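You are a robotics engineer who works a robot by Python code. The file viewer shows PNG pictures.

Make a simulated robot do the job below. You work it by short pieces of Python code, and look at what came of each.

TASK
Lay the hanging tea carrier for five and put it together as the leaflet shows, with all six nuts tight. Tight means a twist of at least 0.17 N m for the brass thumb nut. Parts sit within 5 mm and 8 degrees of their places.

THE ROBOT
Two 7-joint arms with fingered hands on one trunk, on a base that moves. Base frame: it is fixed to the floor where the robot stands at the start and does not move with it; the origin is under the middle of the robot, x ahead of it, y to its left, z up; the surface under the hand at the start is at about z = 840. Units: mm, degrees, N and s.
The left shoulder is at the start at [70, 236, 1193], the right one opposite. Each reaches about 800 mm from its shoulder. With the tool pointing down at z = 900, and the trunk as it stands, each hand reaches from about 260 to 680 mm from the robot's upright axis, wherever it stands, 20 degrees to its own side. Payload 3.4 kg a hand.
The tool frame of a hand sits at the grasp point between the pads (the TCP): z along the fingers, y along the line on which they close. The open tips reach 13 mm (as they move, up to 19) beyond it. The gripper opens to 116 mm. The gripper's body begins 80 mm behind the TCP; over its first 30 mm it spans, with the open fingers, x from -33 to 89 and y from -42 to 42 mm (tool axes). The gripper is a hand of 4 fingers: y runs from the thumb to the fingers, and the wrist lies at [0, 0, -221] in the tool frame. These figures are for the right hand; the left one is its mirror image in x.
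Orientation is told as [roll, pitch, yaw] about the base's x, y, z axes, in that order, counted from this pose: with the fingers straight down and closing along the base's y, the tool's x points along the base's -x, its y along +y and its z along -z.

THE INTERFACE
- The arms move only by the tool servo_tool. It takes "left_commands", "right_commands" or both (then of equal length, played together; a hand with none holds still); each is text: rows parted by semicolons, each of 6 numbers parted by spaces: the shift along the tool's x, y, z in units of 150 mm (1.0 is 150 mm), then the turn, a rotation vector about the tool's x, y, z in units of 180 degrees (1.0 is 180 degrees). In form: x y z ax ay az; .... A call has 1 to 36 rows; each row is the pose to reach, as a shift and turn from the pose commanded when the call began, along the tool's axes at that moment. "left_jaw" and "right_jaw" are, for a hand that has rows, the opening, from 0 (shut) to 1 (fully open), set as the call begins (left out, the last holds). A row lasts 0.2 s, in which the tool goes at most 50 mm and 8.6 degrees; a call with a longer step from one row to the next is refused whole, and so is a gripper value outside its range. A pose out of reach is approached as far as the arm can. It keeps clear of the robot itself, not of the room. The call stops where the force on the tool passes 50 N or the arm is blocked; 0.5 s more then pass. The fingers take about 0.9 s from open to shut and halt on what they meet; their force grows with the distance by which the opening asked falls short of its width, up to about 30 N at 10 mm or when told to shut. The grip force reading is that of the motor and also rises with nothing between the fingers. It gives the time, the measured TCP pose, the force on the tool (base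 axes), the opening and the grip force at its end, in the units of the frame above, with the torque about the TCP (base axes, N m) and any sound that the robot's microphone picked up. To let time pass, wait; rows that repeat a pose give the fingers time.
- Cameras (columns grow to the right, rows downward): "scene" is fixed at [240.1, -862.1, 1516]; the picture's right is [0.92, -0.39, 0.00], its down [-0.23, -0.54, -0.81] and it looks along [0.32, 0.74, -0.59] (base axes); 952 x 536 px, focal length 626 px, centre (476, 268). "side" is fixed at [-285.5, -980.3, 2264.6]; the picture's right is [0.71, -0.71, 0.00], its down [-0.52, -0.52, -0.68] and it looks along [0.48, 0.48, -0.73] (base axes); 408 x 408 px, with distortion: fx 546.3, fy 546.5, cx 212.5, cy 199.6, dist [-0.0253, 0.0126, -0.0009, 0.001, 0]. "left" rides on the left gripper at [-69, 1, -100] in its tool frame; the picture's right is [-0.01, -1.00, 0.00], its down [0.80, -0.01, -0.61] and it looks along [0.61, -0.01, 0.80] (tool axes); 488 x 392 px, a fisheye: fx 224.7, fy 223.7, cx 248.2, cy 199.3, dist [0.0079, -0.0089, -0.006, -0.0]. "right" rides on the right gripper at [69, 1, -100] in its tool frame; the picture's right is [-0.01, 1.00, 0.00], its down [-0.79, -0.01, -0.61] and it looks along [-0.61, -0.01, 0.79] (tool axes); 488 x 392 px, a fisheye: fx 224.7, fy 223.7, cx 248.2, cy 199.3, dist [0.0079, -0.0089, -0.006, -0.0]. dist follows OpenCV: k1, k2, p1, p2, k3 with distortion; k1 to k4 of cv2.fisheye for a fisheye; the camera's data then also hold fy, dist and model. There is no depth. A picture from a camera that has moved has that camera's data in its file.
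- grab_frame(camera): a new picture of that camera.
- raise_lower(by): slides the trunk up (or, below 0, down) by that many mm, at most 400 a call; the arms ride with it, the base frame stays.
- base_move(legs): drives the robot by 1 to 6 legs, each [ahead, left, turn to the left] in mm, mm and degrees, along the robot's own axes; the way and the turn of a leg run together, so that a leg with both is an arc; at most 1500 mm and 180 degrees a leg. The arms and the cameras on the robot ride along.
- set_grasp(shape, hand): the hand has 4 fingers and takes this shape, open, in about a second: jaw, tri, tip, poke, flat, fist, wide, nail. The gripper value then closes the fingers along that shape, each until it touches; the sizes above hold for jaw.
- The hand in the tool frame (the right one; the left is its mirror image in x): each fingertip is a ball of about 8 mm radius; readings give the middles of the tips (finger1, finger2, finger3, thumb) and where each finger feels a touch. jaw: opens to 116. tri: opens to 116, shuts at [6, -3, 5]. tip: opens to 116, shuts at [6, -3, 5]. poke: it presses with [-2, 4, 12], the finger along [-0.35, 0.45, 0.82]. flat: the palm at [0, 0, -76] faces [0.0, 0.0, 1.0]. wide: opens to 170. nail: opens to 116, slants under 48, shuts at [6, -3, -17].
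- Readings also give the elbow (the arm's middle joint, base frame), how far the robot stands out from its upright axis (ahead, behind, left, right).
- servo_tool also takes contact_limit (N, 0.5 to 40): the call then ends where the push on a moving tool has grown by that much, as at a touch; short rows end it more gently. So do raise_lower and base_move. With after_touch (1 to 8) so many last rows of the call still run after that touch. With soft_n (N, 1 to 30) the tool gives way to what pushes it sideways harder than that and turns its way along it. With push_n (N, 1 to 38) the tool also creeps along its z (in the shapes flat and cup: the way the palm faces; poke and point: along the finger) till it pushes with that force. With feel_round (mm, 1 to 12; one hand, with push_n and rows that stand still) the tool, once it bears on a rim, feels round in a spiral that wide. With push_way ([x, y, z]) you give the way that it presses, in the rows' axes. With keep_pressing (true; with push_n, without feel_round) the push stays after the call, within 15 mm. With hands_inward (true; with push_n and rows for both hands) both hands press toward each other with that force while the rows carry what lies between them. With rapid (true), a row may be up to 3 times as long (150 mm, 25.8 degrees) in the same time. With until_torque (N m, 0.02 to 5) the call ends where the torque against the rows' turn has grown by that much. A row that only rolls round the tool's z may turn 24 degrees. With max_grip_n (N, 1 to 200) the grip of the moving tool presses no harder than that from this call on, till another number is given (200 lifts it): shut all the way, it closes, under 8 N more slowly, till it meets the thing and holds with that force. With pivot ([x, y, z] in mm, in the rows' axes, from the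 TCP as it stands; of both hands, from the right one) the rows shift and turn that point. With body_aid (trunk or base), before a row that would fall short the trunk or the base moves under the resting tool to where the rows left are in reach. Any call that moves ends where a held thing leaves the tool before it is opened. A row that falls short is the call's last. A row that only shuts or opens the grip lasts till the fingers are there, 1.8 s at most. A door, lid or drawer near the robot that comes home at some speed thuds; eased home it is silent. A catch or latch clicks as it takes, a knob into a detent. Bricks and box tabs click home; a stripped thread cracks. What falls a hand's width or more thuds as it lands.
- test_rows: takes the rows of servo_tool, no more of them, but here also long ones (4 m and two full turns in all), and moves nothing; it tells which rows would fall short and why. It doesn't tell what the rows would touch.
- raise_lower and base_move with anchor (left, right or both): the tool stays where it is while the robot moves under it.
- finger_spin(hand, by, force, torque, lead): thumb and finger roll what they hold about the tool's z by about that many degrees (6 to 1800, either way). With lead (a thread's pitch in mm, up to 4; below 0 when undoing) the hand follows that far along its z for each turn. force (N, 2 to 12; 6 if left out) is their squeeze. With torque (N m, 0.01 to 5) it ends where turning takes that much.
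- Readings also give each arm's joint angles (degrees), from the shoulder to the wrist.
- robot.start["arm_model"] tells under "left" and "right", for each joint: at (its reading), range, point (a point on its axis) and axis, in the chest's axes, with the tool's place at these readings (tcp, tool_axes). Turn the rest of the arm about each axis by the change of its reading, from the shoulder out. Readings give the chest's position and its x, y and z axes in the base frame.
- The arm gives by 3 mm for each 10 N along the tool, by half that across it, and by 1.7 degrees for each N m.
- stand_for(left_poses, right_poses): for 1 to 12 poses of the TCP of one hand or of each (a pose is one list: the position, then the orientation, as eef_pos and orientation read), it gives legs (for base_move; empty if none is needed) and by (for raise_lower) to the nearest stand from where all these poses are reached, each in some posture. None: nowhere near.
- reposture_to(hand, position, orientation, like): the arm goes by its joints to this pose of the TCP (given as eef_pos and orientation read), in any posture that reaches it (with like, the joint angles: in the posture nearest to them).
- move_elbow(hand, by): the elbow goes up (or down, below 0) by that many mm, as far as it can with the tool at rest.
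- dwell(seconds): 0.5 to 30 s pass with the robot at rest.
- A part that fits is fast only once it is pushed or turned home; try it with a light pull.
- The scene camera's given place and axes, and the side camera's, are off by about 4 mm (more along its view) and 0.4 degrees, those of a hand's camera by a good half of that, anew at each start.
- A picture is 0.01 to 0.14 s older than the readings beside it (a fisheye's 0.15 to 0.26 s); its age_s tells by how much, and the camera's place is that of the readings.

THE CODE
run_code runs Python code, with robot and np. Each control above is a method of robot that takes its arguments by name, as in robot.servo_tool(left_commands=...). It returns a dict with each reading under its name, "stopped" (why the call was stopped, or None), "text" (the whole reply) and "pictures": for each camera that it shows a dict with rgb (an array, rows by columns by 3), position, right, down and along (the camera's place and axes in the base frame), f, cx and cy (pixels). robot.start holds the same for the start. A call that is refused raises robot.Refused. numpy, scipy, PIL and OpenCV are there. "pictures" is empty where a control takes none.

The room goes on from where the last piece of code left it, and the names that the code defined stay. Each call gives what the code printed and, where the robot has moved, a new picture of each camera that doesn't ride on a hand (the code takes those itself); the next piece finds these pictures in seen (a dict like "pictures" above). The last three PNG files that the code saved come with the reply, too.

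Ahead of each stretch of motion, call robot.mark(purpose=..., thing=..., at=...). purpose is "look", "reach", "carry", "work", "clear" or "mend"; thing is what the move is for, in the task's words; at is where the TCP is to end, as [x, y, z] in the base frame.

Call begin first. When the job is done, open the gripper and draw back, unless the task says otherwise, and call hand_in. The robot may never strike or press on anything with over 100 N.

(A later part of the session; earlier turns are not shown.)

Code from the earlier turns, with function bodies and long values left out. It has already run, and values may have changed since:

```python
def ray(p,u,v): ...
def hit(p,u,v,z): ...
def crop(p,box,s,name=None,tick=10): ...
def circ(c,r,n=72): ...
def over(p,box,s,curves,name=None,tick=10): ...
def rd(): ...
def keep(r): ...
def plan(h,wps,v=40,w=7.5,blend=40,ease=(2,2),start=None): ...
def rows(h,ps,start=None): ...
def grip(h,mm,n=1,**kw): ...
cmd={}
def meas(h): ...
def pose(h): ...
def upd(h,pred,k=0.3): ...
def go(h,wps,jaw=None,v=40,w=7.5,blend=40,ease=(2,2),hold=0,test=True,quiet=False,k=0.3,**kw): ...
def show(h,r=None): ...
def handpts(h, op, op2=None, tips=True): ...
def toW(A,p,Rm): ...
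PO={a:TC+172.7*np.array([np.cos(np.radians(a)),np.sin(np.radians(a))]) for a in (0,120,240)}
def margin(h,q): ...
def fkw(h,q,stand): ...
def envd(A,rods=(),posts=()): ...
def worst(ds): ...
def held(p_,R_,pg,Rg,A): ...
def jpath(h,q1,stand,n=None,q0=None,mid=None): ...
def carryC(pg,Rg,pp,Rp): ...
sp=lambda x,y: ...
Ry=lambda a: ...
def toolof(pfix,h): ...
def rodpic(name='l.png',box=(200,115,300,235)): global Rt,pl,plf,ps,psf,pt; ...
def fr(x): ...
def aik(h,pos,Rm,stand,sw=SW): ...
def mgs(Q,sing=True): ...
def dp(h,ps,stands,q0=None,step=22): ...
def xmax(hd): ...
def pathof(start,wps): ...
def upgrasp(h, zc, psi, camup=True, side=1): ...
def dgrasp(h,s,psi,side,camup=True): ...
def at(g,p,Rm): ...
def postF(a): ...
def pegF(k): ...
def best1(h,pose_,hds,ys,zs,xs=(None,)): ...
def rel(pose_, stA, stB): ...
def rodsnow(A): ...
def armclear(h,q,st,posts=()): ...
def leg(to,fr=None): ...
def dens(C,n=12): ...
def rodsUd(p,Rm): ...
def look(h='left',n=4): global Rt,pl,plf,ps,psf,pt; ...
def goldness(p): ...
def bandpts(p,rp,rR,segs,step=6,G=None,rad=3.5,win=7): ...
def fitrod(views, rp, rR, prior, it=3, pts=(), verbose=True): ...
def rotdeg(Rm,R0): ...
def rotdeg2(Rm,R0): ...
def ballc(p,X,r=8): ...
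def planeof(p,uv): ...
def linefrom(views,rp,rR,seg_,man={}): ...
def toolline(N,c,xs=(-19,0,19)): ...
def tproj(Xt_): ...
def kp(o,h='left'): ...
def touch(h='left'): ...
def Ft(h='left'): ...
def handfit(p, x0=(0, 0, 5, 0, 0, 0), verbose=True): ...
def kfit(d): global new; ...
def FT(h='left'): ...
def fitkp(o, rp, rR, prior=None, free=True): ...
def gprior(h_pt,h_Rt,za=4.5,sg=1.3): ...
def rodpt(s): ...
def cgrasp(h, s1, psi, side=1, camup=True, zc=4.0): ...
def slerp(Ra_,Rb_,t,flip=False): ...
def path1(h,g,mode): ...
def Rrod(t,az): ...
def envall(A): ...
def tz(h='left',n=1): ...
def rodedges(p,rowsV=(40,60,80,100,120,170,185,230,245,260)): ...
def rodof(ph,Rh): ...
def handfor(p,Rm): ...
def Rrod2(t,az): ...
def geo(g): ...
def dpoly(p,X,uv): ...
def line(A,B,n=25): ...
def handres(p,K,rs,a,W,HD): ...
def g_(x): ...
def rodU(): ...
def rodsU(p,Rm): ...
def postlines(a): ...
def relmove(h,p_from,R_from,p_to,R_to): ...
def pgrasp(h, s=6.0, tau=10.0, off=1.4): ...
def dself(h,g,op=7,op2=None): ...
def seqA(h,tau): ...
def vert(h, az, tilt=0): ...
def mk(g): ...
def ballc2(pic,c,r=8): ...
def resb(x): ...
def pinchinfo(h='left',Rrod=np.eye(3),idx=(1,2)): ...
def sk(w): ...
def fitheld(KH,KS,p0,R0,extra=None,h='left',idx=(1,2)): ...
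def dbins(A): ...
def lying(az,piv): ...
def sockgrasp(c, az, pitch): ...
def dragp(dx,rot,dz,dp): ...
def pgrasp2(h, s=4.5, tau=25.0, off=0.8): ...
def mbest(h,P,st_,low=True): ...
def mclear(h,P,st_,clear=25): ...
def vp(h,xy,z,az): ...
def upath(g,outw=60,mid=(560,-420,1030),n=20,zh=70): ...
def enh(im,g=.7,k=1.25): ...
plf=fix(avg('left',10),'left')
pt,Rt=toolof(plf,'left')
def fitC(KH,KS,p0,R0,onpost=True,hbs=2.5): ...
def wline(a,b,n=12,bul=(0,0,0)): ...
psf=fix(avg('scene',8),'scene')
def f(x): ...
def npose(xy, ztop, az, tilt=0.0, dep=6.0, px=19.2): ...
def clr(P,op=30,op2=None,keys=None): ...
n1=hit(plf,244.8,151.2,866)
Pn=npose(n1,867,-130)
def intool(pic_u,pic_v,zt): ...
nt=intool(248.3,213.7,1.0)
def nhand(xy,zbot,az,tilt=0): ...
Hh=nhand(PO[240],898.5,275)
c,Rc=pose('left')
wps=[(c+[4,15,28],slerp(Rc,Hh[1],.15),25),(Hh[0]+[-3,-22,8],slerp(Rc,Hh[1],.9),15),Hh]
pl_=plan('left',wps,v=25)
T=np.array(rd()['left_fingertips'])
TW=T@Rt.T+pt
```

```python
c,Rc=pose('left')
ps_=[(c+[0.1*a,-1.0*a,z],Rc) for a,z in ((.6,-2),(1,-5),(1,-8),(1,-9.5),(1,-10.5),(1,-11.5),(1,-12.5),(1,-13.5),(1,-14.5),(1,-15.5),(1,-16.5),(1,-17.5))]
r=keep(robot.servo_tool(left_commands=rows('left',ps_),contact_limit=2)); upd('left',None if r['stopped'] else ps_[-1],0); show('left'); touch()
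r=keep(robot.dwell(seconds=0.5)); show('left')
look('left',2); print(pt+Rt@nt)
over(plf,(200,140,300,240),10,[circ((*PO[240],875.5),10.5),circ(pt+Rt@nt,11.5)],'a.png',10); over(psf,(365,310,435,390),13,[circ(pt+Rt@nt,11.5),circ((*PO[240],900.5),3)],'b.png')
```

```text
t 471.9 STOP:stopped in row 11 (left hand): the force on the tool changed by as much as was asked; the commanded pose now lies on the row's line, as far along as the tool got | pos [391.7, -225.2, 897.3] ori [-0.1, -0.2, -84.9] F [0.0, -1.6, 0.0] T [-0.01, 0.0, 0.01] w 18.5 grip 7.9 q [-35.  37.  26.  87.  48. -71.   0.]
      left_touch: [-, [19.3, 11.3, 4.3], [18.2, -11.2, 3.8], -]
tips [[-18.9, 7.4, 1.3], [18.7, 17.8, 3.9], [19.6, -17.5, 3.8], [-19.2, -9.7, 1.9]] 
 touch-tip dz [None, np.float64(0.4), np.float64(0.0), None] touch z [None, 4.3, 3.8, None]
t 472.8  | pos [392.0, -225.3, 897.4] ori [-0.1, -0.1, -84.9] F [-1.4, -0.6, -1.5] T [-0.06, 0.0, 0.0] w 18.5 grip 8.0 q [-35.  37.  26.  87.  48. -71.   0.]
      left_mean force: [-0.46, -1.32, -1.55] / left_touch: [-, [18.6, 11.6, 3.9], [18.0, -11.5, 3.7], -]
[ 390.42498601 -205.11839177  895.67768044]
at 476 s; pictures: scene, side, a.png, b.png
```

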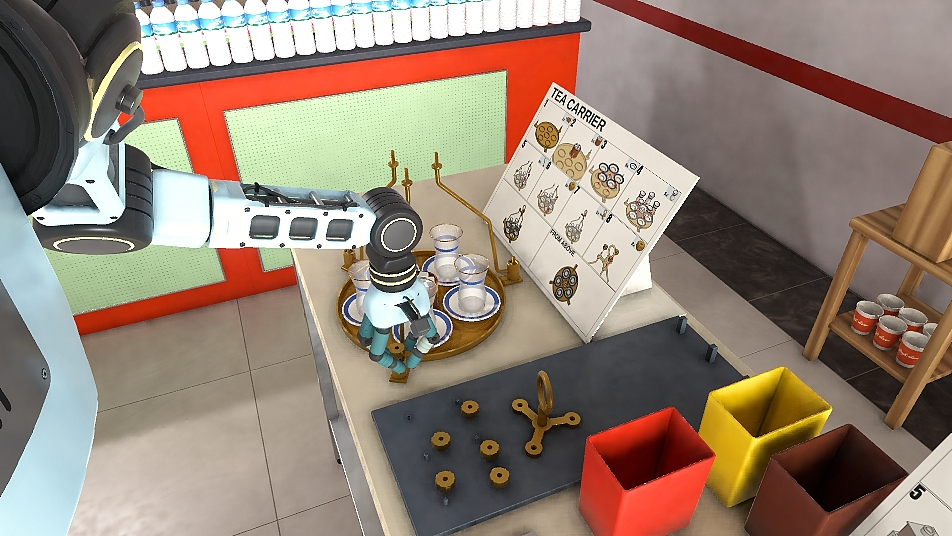

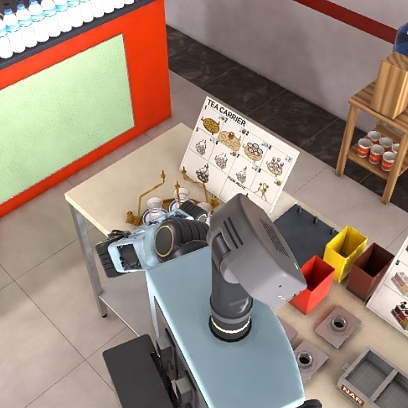

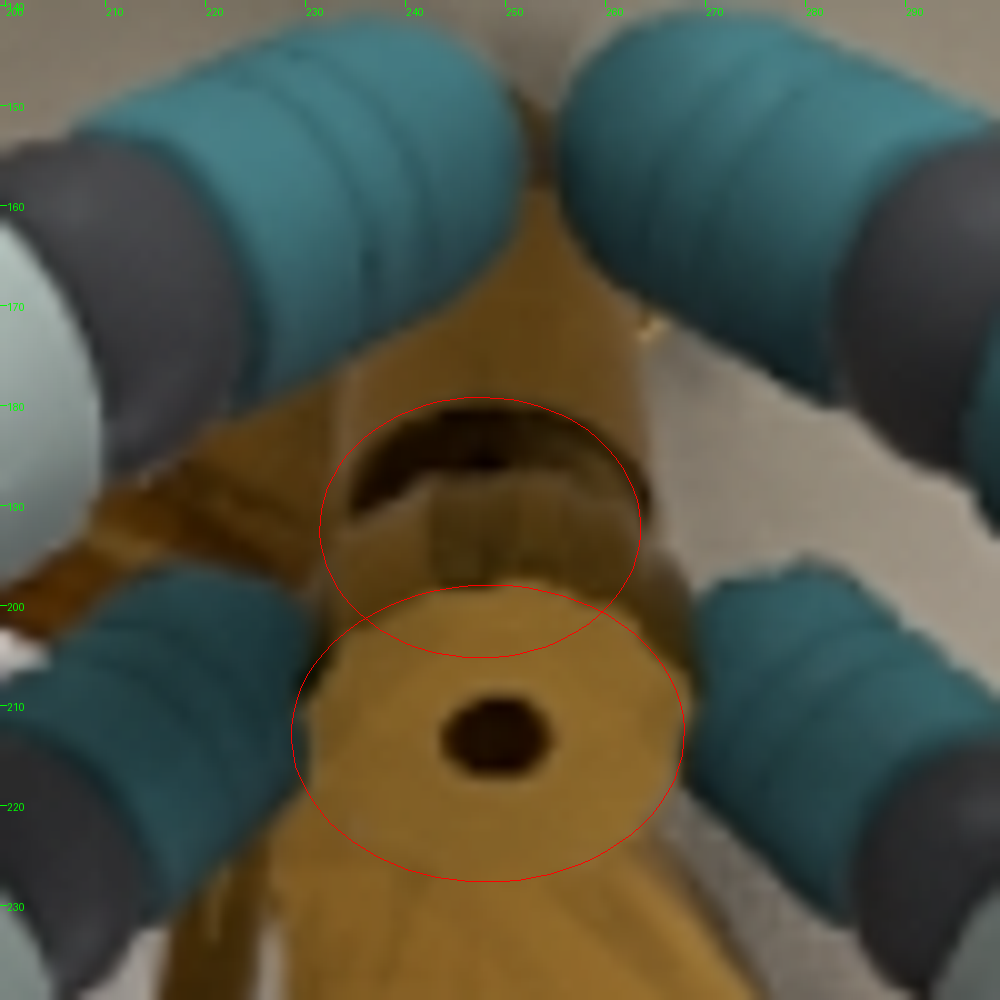

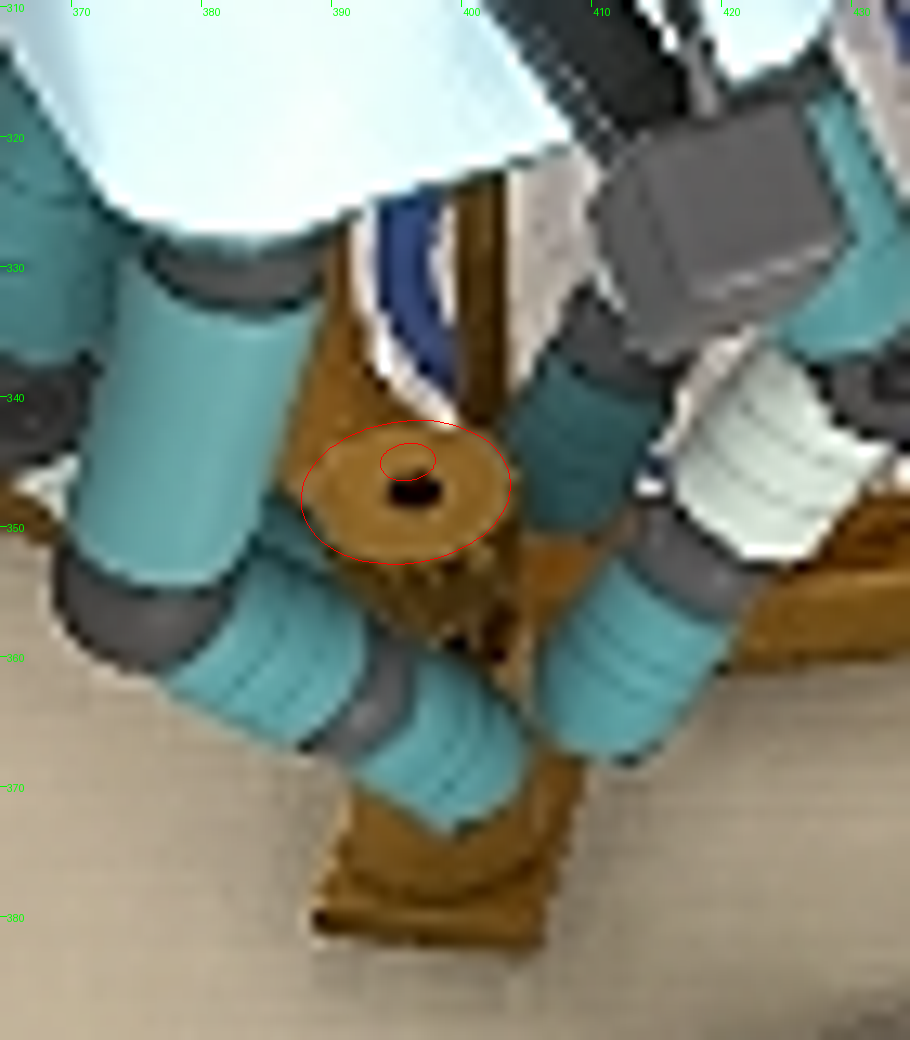

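```python
PIV=[18.0,0.2,0.0]
def camaz(h='left'):
    Rm=meas(h)[1]; v=-Rm[:,0]; return np.degrees(np.arctan2(v[1],v[0]))
def rollrows(A,step=15,hold0=0,hold1=0,dz=0):
    n=max(1,int(np.ceil(abs(A)/step-1e-6))); 
    if n>=4: n+=1; w=np.r_[.5,np.ones(n-2),.5]
    else: w=np.ones(n)
    a=np.cumsum(w)/w.sum()*A
    return '; '.join(['0 0 %.5f 0 0 0'%(dz/150)]*hold0+['0 0 %.5f 0 0 %.5f'%(dz/150,v/180) for v in list(a)+[a[-1]]*hold1])
def tq(r=None):
    r=r or rd(); Rm=meas('left')[1]; F=np.array(r.get('left_mean force',r['left_ft_force'])); Tq=np.array(r['left_wrist_torque'])
    return round(float((Tq-np.cross(Rm@np.array(PIV)/1000,F))[2]),3)
def brief(tag=''):
    r=rd(); print(tag,'t',r['time'],'az %.1f'%camaz(),'z',r['left_eef_pos'][2],'F',r.get('left_mean force',r['left_ft_force']),'tq',tq(),'w',r['left_grip_width'],'N',r['left_finger_force'],('STOP '+r['stopped'][:70]) if r['stopped'] else '',[l for l in r['text'].split('\n') if 'sound' in l or 'heard' in l])
robot.mark(purpose='work',thing='first thumb nut: screw it down',at=[float(v) for v in meas('left')[0]])
r=keep(robot.servo_tool(left_commands=rollrows(80,hold1=2),pivot=PIV,until_torque=0.12)); brief('turn'); touch()
r=keep(robot.servo_tool(left_commands=rollrows(-85,hold0=1,hold1=2),pivot=PIV,left_jaw=31/116)); brief('back'); cmd.clear()
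look('left',2); print(pt+Rt@nt,rd()['left_fingertips'])
over(plf,(200,140,300,240),10,[circ((*PO[240],875.5),10.5),circ(pt+Rt@nt,11.5)],'a.png',10); over(psf,(365,310,435,390),13,[circ((*PO[240],896),11.5)],'b.png')
```

```text
Traceback (most recent call last):
  File "code225", line 16, in <module>
    r=keep(robot.servo_tool(left_commands=rollrows(80,hold1=2),pivot=PIV,until_torque=0.12)); brief('turn'); touch()
           ~~~~~~~~~~~~~~~~^^^^^^^^^^^^^^^^^^^^^^^^^^^^^^^^^^^^^^^^^^^^^^^^^^^^^^^^^^^^^^^^
Refused: row 2 steps farther than a row can; nothing moved
at 477 s; pictures: scene, side
```

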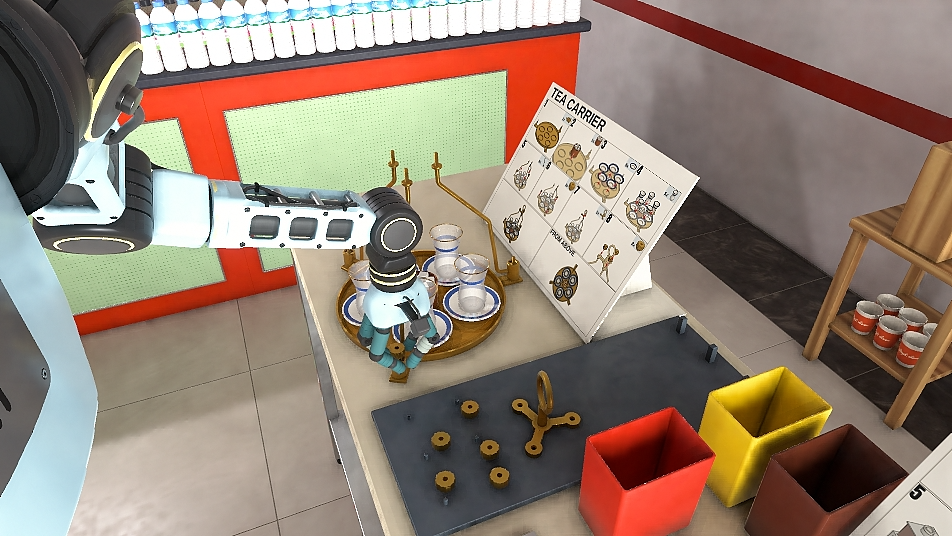

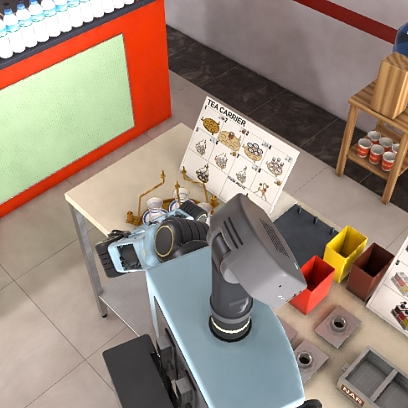

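```python
r=keep(robot.servo_tool(left_commands=rollrows(80,8.4,hold1=2),pivot=PIV,until_torque=0.12)); brief('turn'); touch()
r=keep(robot.servo_tool(left_commands=rollrows(-85,15,hold0=1,hold1=2),pivot=PIV,left_jaw=31/116,rapid=True)); brief('back'); cmd.clear()
look('left',2); print(pt+Rt@nt,rd()['left_fingertips'])
over(plf,(200,140,300,240),10,[circ((*PO[240],875.5),10.5),circ(pt+Rt@nt,11.5)],'a.png',10); over(psf,(365,310,435,390),13,[circ((*PO[240],896),11.5)],'b.png')
```

```text
turn t 481.6 az -164.9 z 896.6 F [-0.27, -1.83, -0.99] tq 0.021 w 18.4 N 7.4  []
tips [[-18.9, 7.4, 1.3], [19.5, 17.8, 4.4], [19.6, -17.5, 3.8], [-19.2, -9.7, 1.9]] 
 touch-tip dz [None, np.float64(-0.3), np.float64(-0.1), None] touch z [None, 4.1, 3.7, None]
back t 484.8 az -80.2 z 896.9 F [0.05, 0.34, -0.31] tq -0.028 w 30.9 N 0.0  []
[ 391.57625472 -204.63262914  895.87838785] [[-18.6, 23.6, 5.2], [18.8, 23.0, 5.2], [18.5, -23.4, 3.9], [-19.5, -23.2, 4.9]]
at 485 s; pictures: scene, side, a.png, b.png
```

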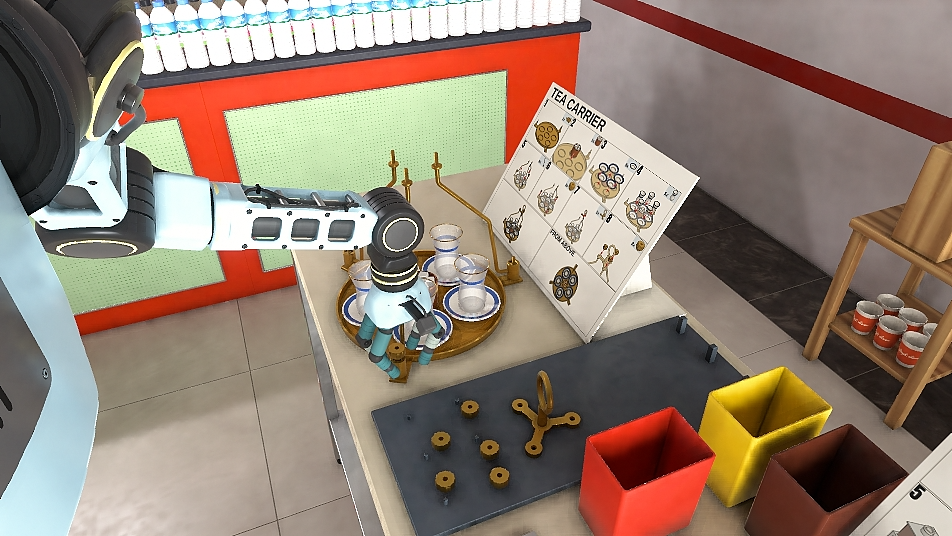

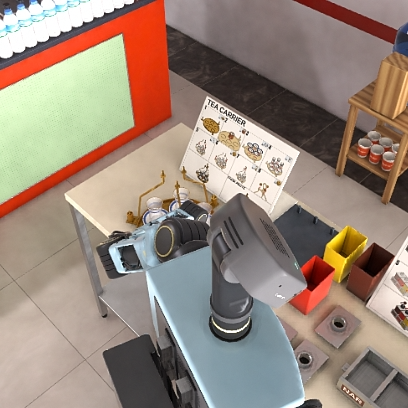

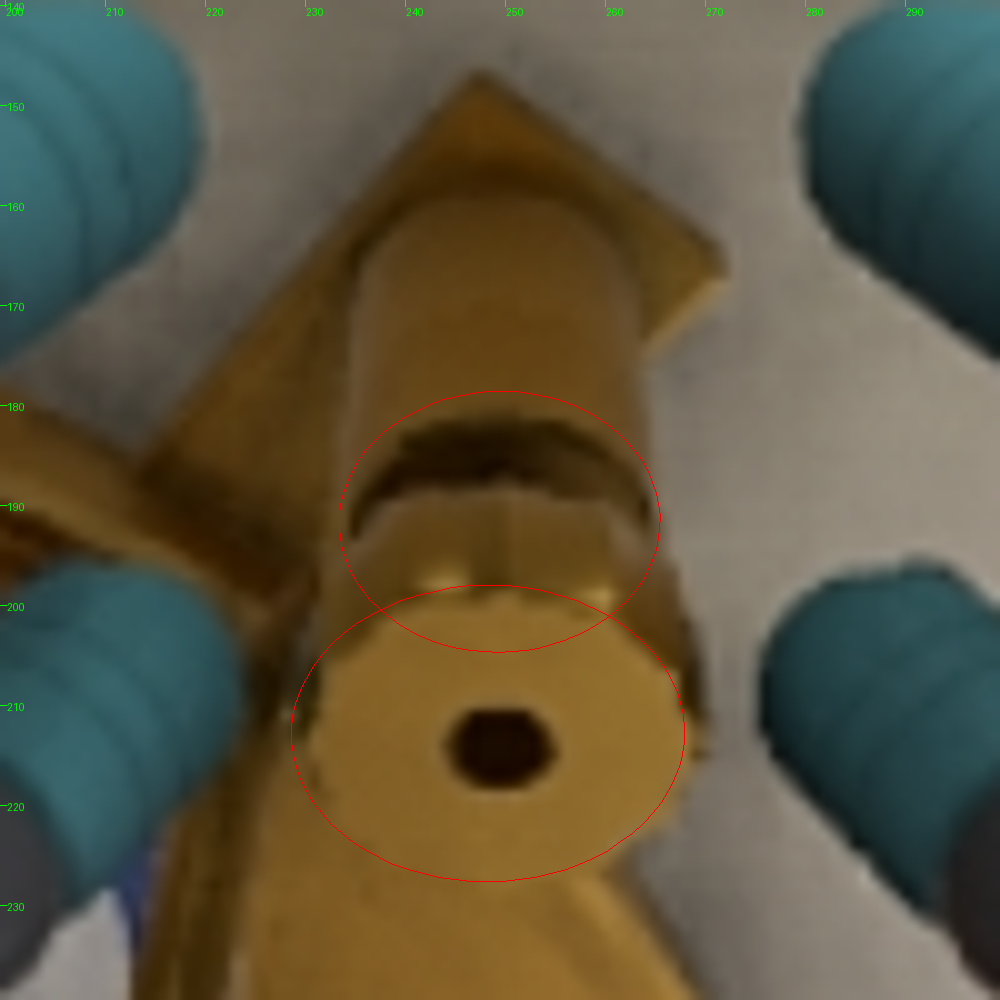

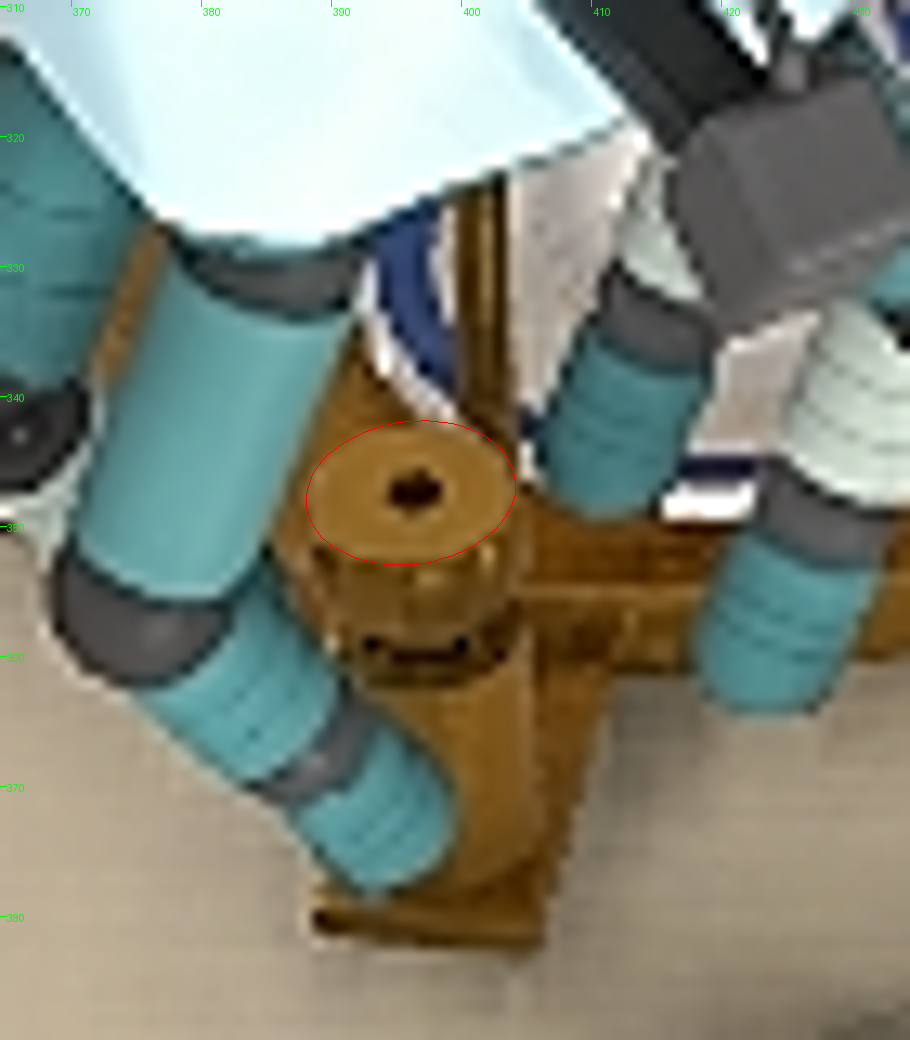

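```python
def stroke(A=85,step=17,N=8,lim=0.12,dz=0,back=True,quiet=False,hold=0):
    a0=camaz()
    r=keep(robot.servo_tool(left_commands=rollrows(A,step,hold0=1),pivot=PIV,left_jaw=12/116,max_grip_n=N,until_torque=lim,rapid=step>8.6)); stopped=r['stopped']
    if not quiet or stopped: brief('turn')
    if stopped: cmd.clear(); return False
    if back:
        r=keep(robot.servo_tool(left_commands=rollrows(-A,22,hold0=1,hold1=hold,dz=dz),pivot=PIV,left_jaw=30/116,rapid=True))
        if not quiet or r['stopped']: brief('back')
    cmd.clear(); return not r['stopped']
for i in range(4):
    if not stroke(hold=2 if i==3 else 0): break
look('left',3); print(pt+Rt@nt,rd()['left_fingertips'])
crop(plf,(200,140,300,240),10,'a.png',10); over(psf,(365,310,435,390),13,[circ((*PO[240],896),11.5)],'b.png')
```

```text
turn t 491.7 az -165.1 z 897.6 F [-0.9, -1.6, -2.7] tq 0.014 w 16.9 N 8.2  []
back t 494.0 az -80.0 z 898.0 F [0.2, 1.2, -0.6] tq 0.007 w 31.2 N 0.0  []
turn t 500.8 az -165.2 z 897.8 F [0.7, 0.6, -0.9] tq 0.003 w 16.9 N 7.4  []
back t 503.1 az -79.9 z 897.6 F [-0.4, 0.3, -1.0] tq 0.004 w 31.4 N 0.0  []
turn t 509.9 az -165.2 z 897.5 F [-0.1, 0.0, -0.7] tq 0.05 w 17.3 N 8.4  []
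back t 512.2 az -80.1 z 898.7 F [0.1, 0.4, -0.3] tq -0.027 w 30.7 N 0.1  []
turn t 519.0 az -165.0 z 897.2 F [-0.1, 2.7, 2.7] tq 0.032 w 17.4 N 8.4  []
back t 521.3 az -80.0 z 898.3 F [0.34, -0.02, 0.08] tq -0.024 w 30.2 N 0.1  []
[ 390.69527534 -205.6028347   895.22488208] [[-18.7, 23.4, 4.8], [19.1, 23.6, 4.7], [19.5, -22.9, 3.3], [-18.9, -23.1, 5.4]]
at 521 s; pictures: scene, side, a.png, b.png
```

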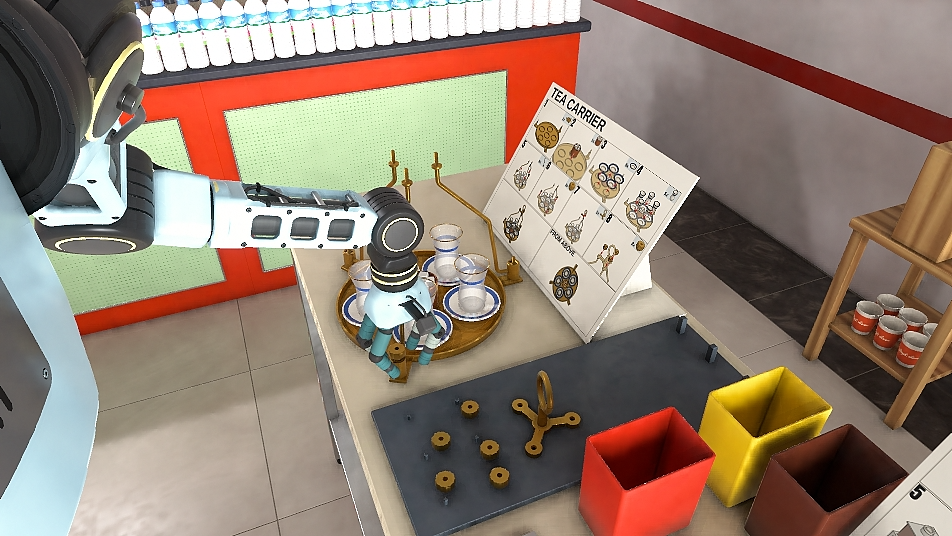

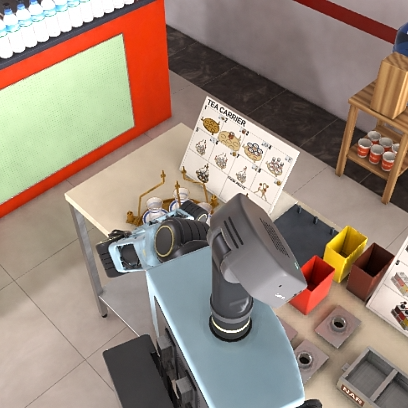

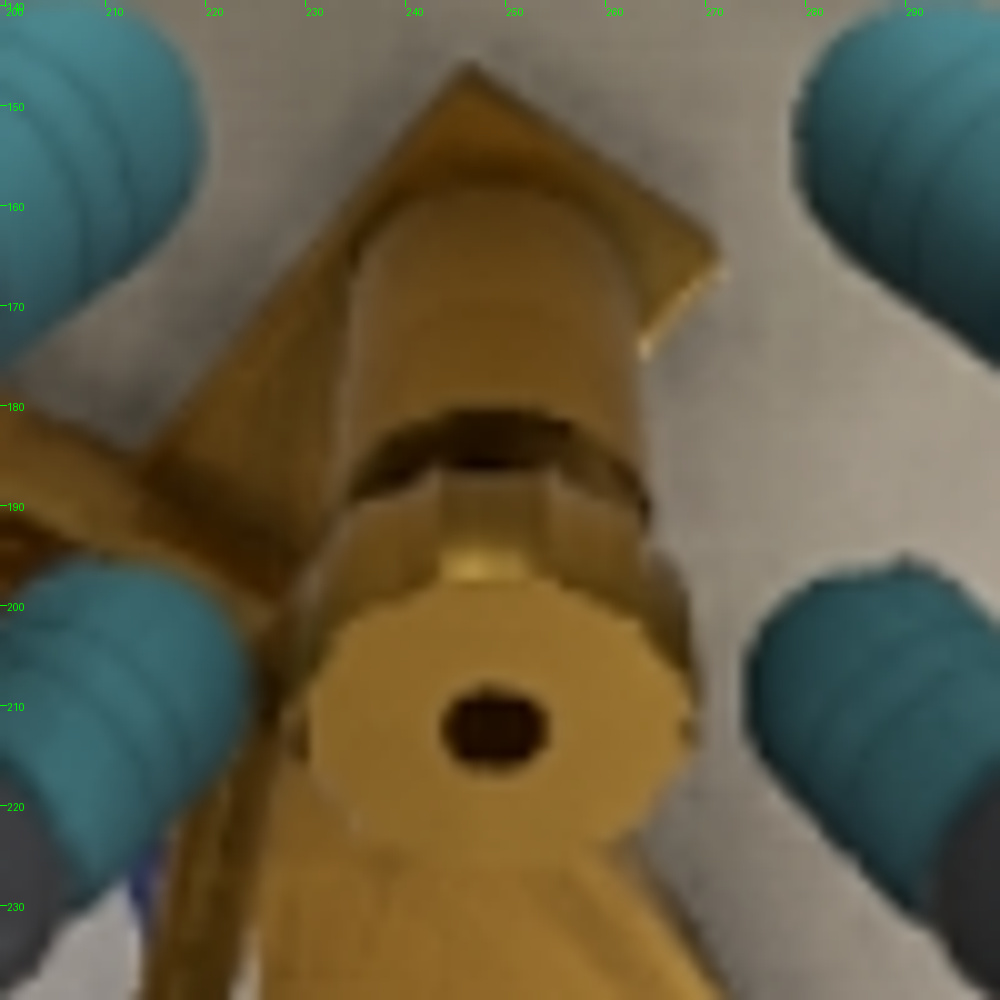

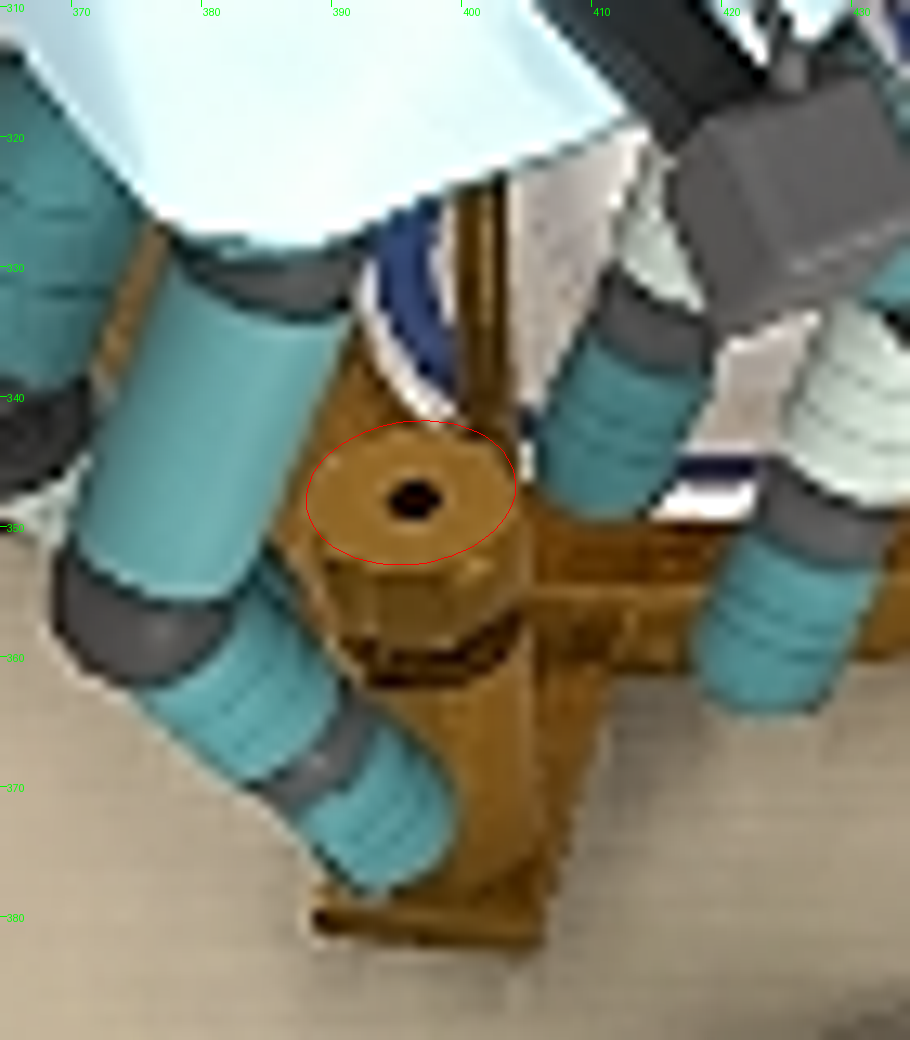

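```python
def dialpose(xy,ztop,az,tipv,ang,r=7.8,tilt=0):
    Rm=vert('left',az,tilt); return np.array([xy[0]+r*np.cos(np.radians(ang)),xy[1]+r*np.sin(np.radians(ang)),ztop+8])-Rm@np.array(tipv),Rm
for a in (240,120,0):
  for da in (40,20,0,-20,-40):
    o=[]
    for nm,tv in (('f2',(19,23.5,4.7)),('f3',(19,-23,4.5))):
        ds=[clr(dialpose(PO[a],z,a+da,tv,g),30) for z in (896,888) for g in range(0,360,45)]; w=worst(ds); o.append((nm,min(w['rod1'],w['rod2'],w['rod3']),w['leaf'],w['glass']))
    print(a,da,o)
```

```text
240 40 [('f2', 8, 257, 26), ('f3', 7, 214, 11)]
240 20 [('f2', 10, 263, 35), ('f3', 10, 220, 34)]
240 0 [('f2', 10, 266, 43), ('f3', 10, 228, 48)]
240 -20 [('f2', 10, 271, 48), ('f3', 10, 243, 44)]
240 -40 [('f2', 6, 279, 36), ('f3', 9, 264, 35)]
120 40 [('f2', 8, 264, 35), ('f3', 6, 279, 36)]
120 20 [('f2', 10, 243, 44), ('f3', 10, 271, 48)]
120 0 [('f2', 10, 228, 48), ('f3', 10, 265, 44)]
120 -20 [('f2', 10, 220, 34), ('f3', 10, 262, 34)]
120 -40 [('f2', 6, 214, 11), ('f3', 8, 256, 26)]
0 40 [('f2', 8, -10, 46), ('f3', 7, 15, 11)]
0 20 [('f2', 10, -4, 52), ('f3', 10, 10, 35)]
0 0 [('f2', 10, 1, 59), ('f3', 10, 1, 59)]
0 -20 [('f2', 10, 10, 35), ('f3', 10, -4, 52)]
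0 -40 [('f2', 7, 15, 10), ('f3', 8, -10, 45)]
at 521 s; pictures: none, as the robot has not moved
```

```python
ncen=intool(249,212.4,2.0); print(ncen)
def trows(L): return '; '.join('%.5f %.5f %.5f 0 0 0'%tuple(np.array(a)/150) for a in L)
RD=7.6; tipv=np.array([19.0,23.3]); sh=ncen[:2]+[0,RD]-tipv; print(sh)
r=keep(robot.servo_tool(left_commands=trows([(0,0,-5),(0,0,-11),(sh[0]*.3,sh[1]*.3,-14.5),(sh[0]*.75,sh[1]*.75,-14.5),(*sh,-13.5)]))); brief('over')
r=keep(robot.servo_tool(left_commands=trows([(0,0,0)]*5),push_n=4)); brief('press'); touch()
look('left',1); crop(plf,(200,140,300,240),10,'a.png',10)
def dial(turns,per=12,N=4,r=RD,ph=0,hold=0):
    n=int(round(turns*per)); th=ph+2*np.pi*np.arange(1,n+1)/per; p0=np.array([-np.sin(ph),np.cos(ph)])*r
    L=[(-r*np.sin(t)-p0[0],r*np.cos(t)-p0[1],0) for t in th]; L+=[L[-1]]*hold
    return keep(robot.servo_tool(left_commands=trows(L),push_n=N))
dial(2,hold=3); brief('dial'); touch(); cmd.clear()
look('left',2); crop(plf,(200,140,300,240),10,'c.png',10); over(psf,(365,310,435,390),13,[circ((*PO[240],896),11.5)],'b.png')
```

```text
[17.84079766  0.13195057  2.        ]
[ -1.15920234 -15.56804943]
over t 522.7 az -80.3 z 911.6 F [-0.4, 0.1, 0.0] tq -0.007 w 30.2 N 0.1  []
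press t 524.1 az -80.2 z 909.9 F [0.63, 0.72, 2.66] tq 0.023 w 31.0 N 0.0  []
tips [[-18.7, 23.4, 4.8], [18.6, 23.0, 3.8], [19.5, -22.9, 3.3], [-18.9, -23.1, 5.4]] 
 touch-tip dz [None, np.float64(8.9), None, None] touch z [None, 12.7, None, None]
dial t 530.2 az -80.1 z 910.8 F [-2.14, 0.7, 4.15] tq 0.004 w 30.3 N 0.1  []
tips [[-18.7, 23.4, 4.8], [18.6, 22.1, 3.4], [19.5, -22.9, 3.3], [-18.9, -23.1, 5.4]] 
 touch-tip dz [None, np.float64(9.8), None, None] touch z [None, 13.2, None, None]
at 530 s; pictures: scene, side, a.png, c.png, b.png
```

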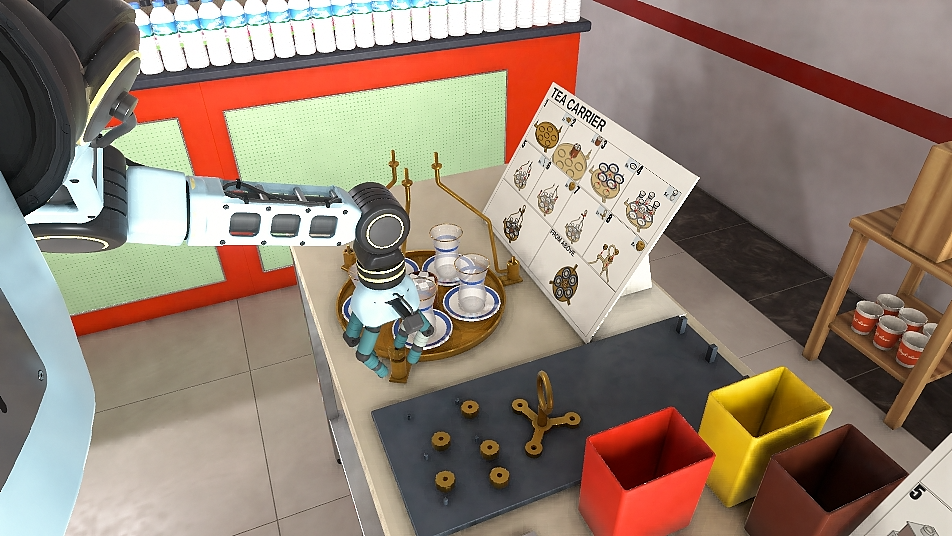

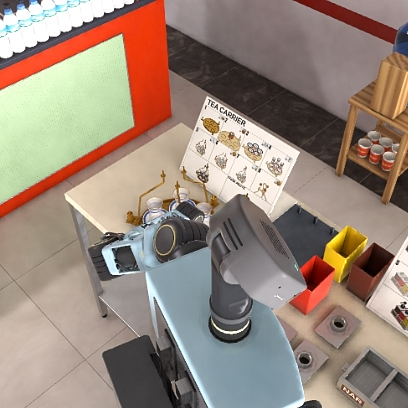

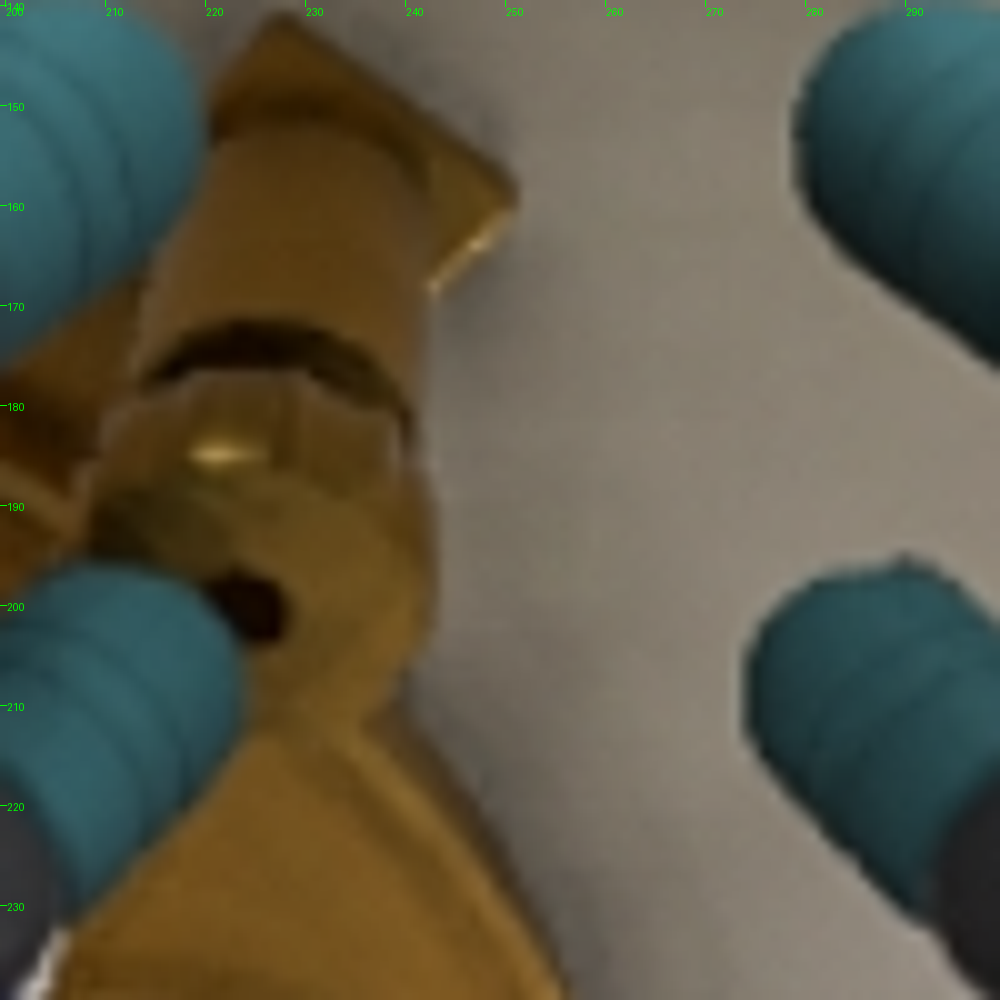

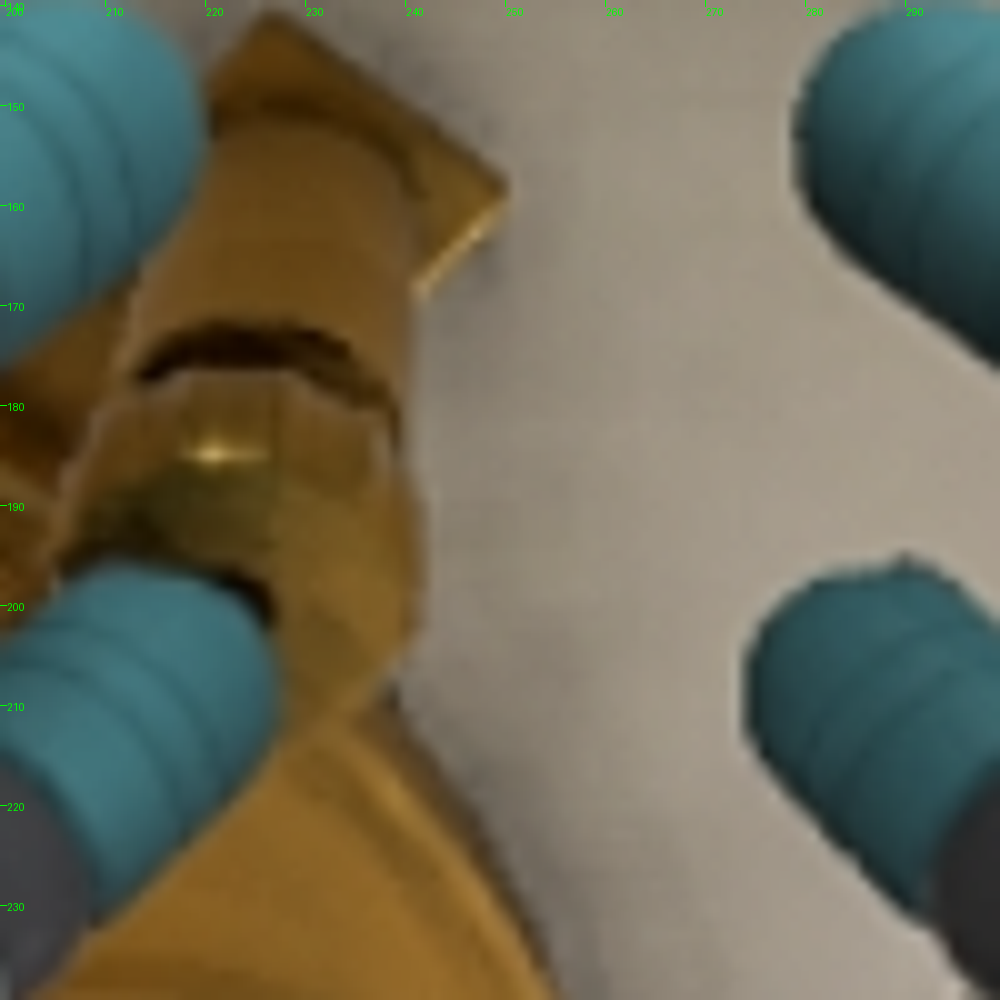

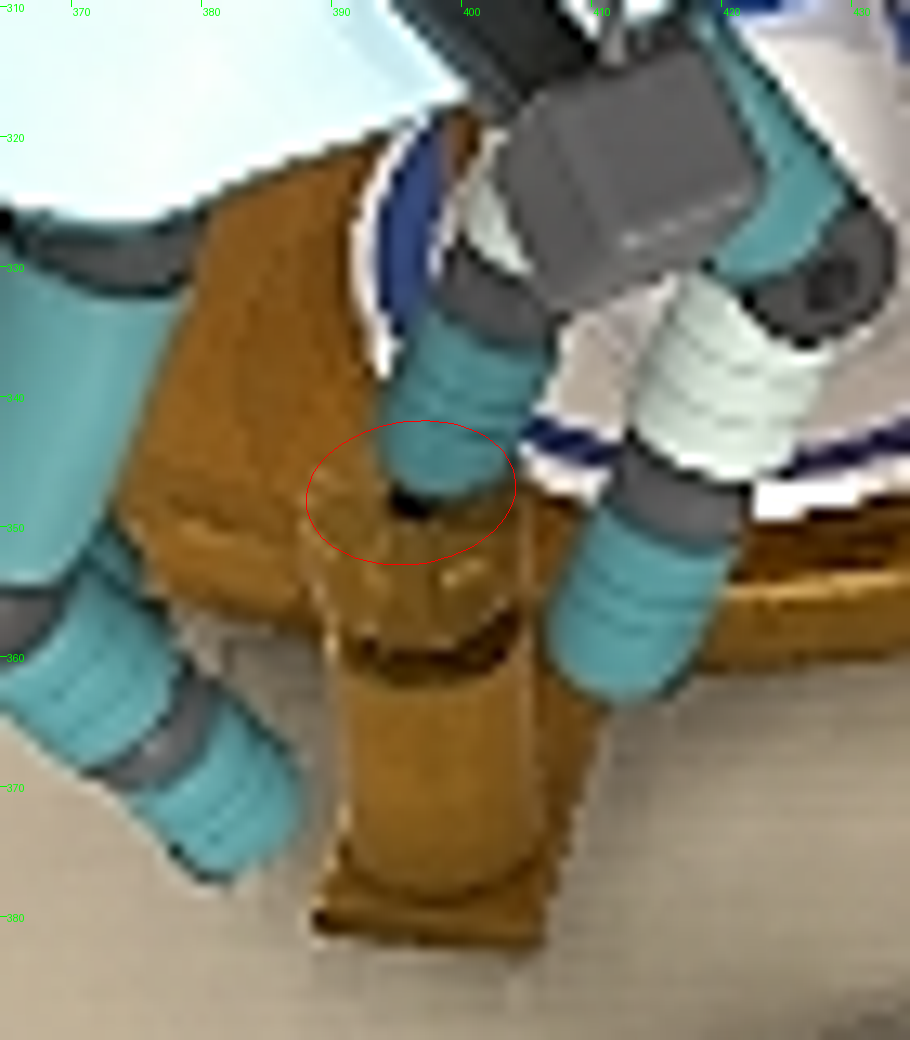

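```python
print([l for l in rd()['text'].split('\n') if l.startswith('left_touch')], intool(222.5,200.3,13.))
r=keep(robot.servo_tool(left_commands=trows([(0,.5,0),(0,1.2,0),(0,1.5,0)]),push_n=10)); brief('press'); print([l for l in rd()['text'].split('\n') if l.startswith('left_touch')])
dial(2,N=10,r=8.4,hold=3); brief('dial'); touch(); cmd.clear(); print([l for l in rd()['text'].split('\n') if l.startswith('left_touch')])
look('left',2); crop(plf,(200,140,300,240),10,'c.png',10); over(psf,(365,310,435,390),13,[circ((*PO[240],896),11.5)],'b.png')
```

```text
['left_touch: [-, [18.1, 23.6, 13.2], -, -]'] [17.40034912 16.66206117 13.        ]
press t 531.4 az -80.0 z 910.0 F [-3.7, 0.9, 9.5] tq 0.017 w 30.2 N 0.0  []
['left_touch: [-, [17.1, 22.6, 13.3], -, -]']
dial t 537.5 az -79.8 z 907.7 F [-4.68, 3.78, 9.68] tq 0.078 w 29.9 N 0.0  []
tips [[-18.7, 23.4, 4.8], [18.5, 17.4, 3.8], [19.5, -22.9, 3.3], [-18.9, -23.1, 5.4]] 
 touch-tip dz [None, np.float64(8.4), None, None] touch z [None, 12.2, None, None]
['left_touch: [-, [17.4, 19.1, 12.2], -, -]']
at 537 s; pictures: scene, side, c.png, b.png
```

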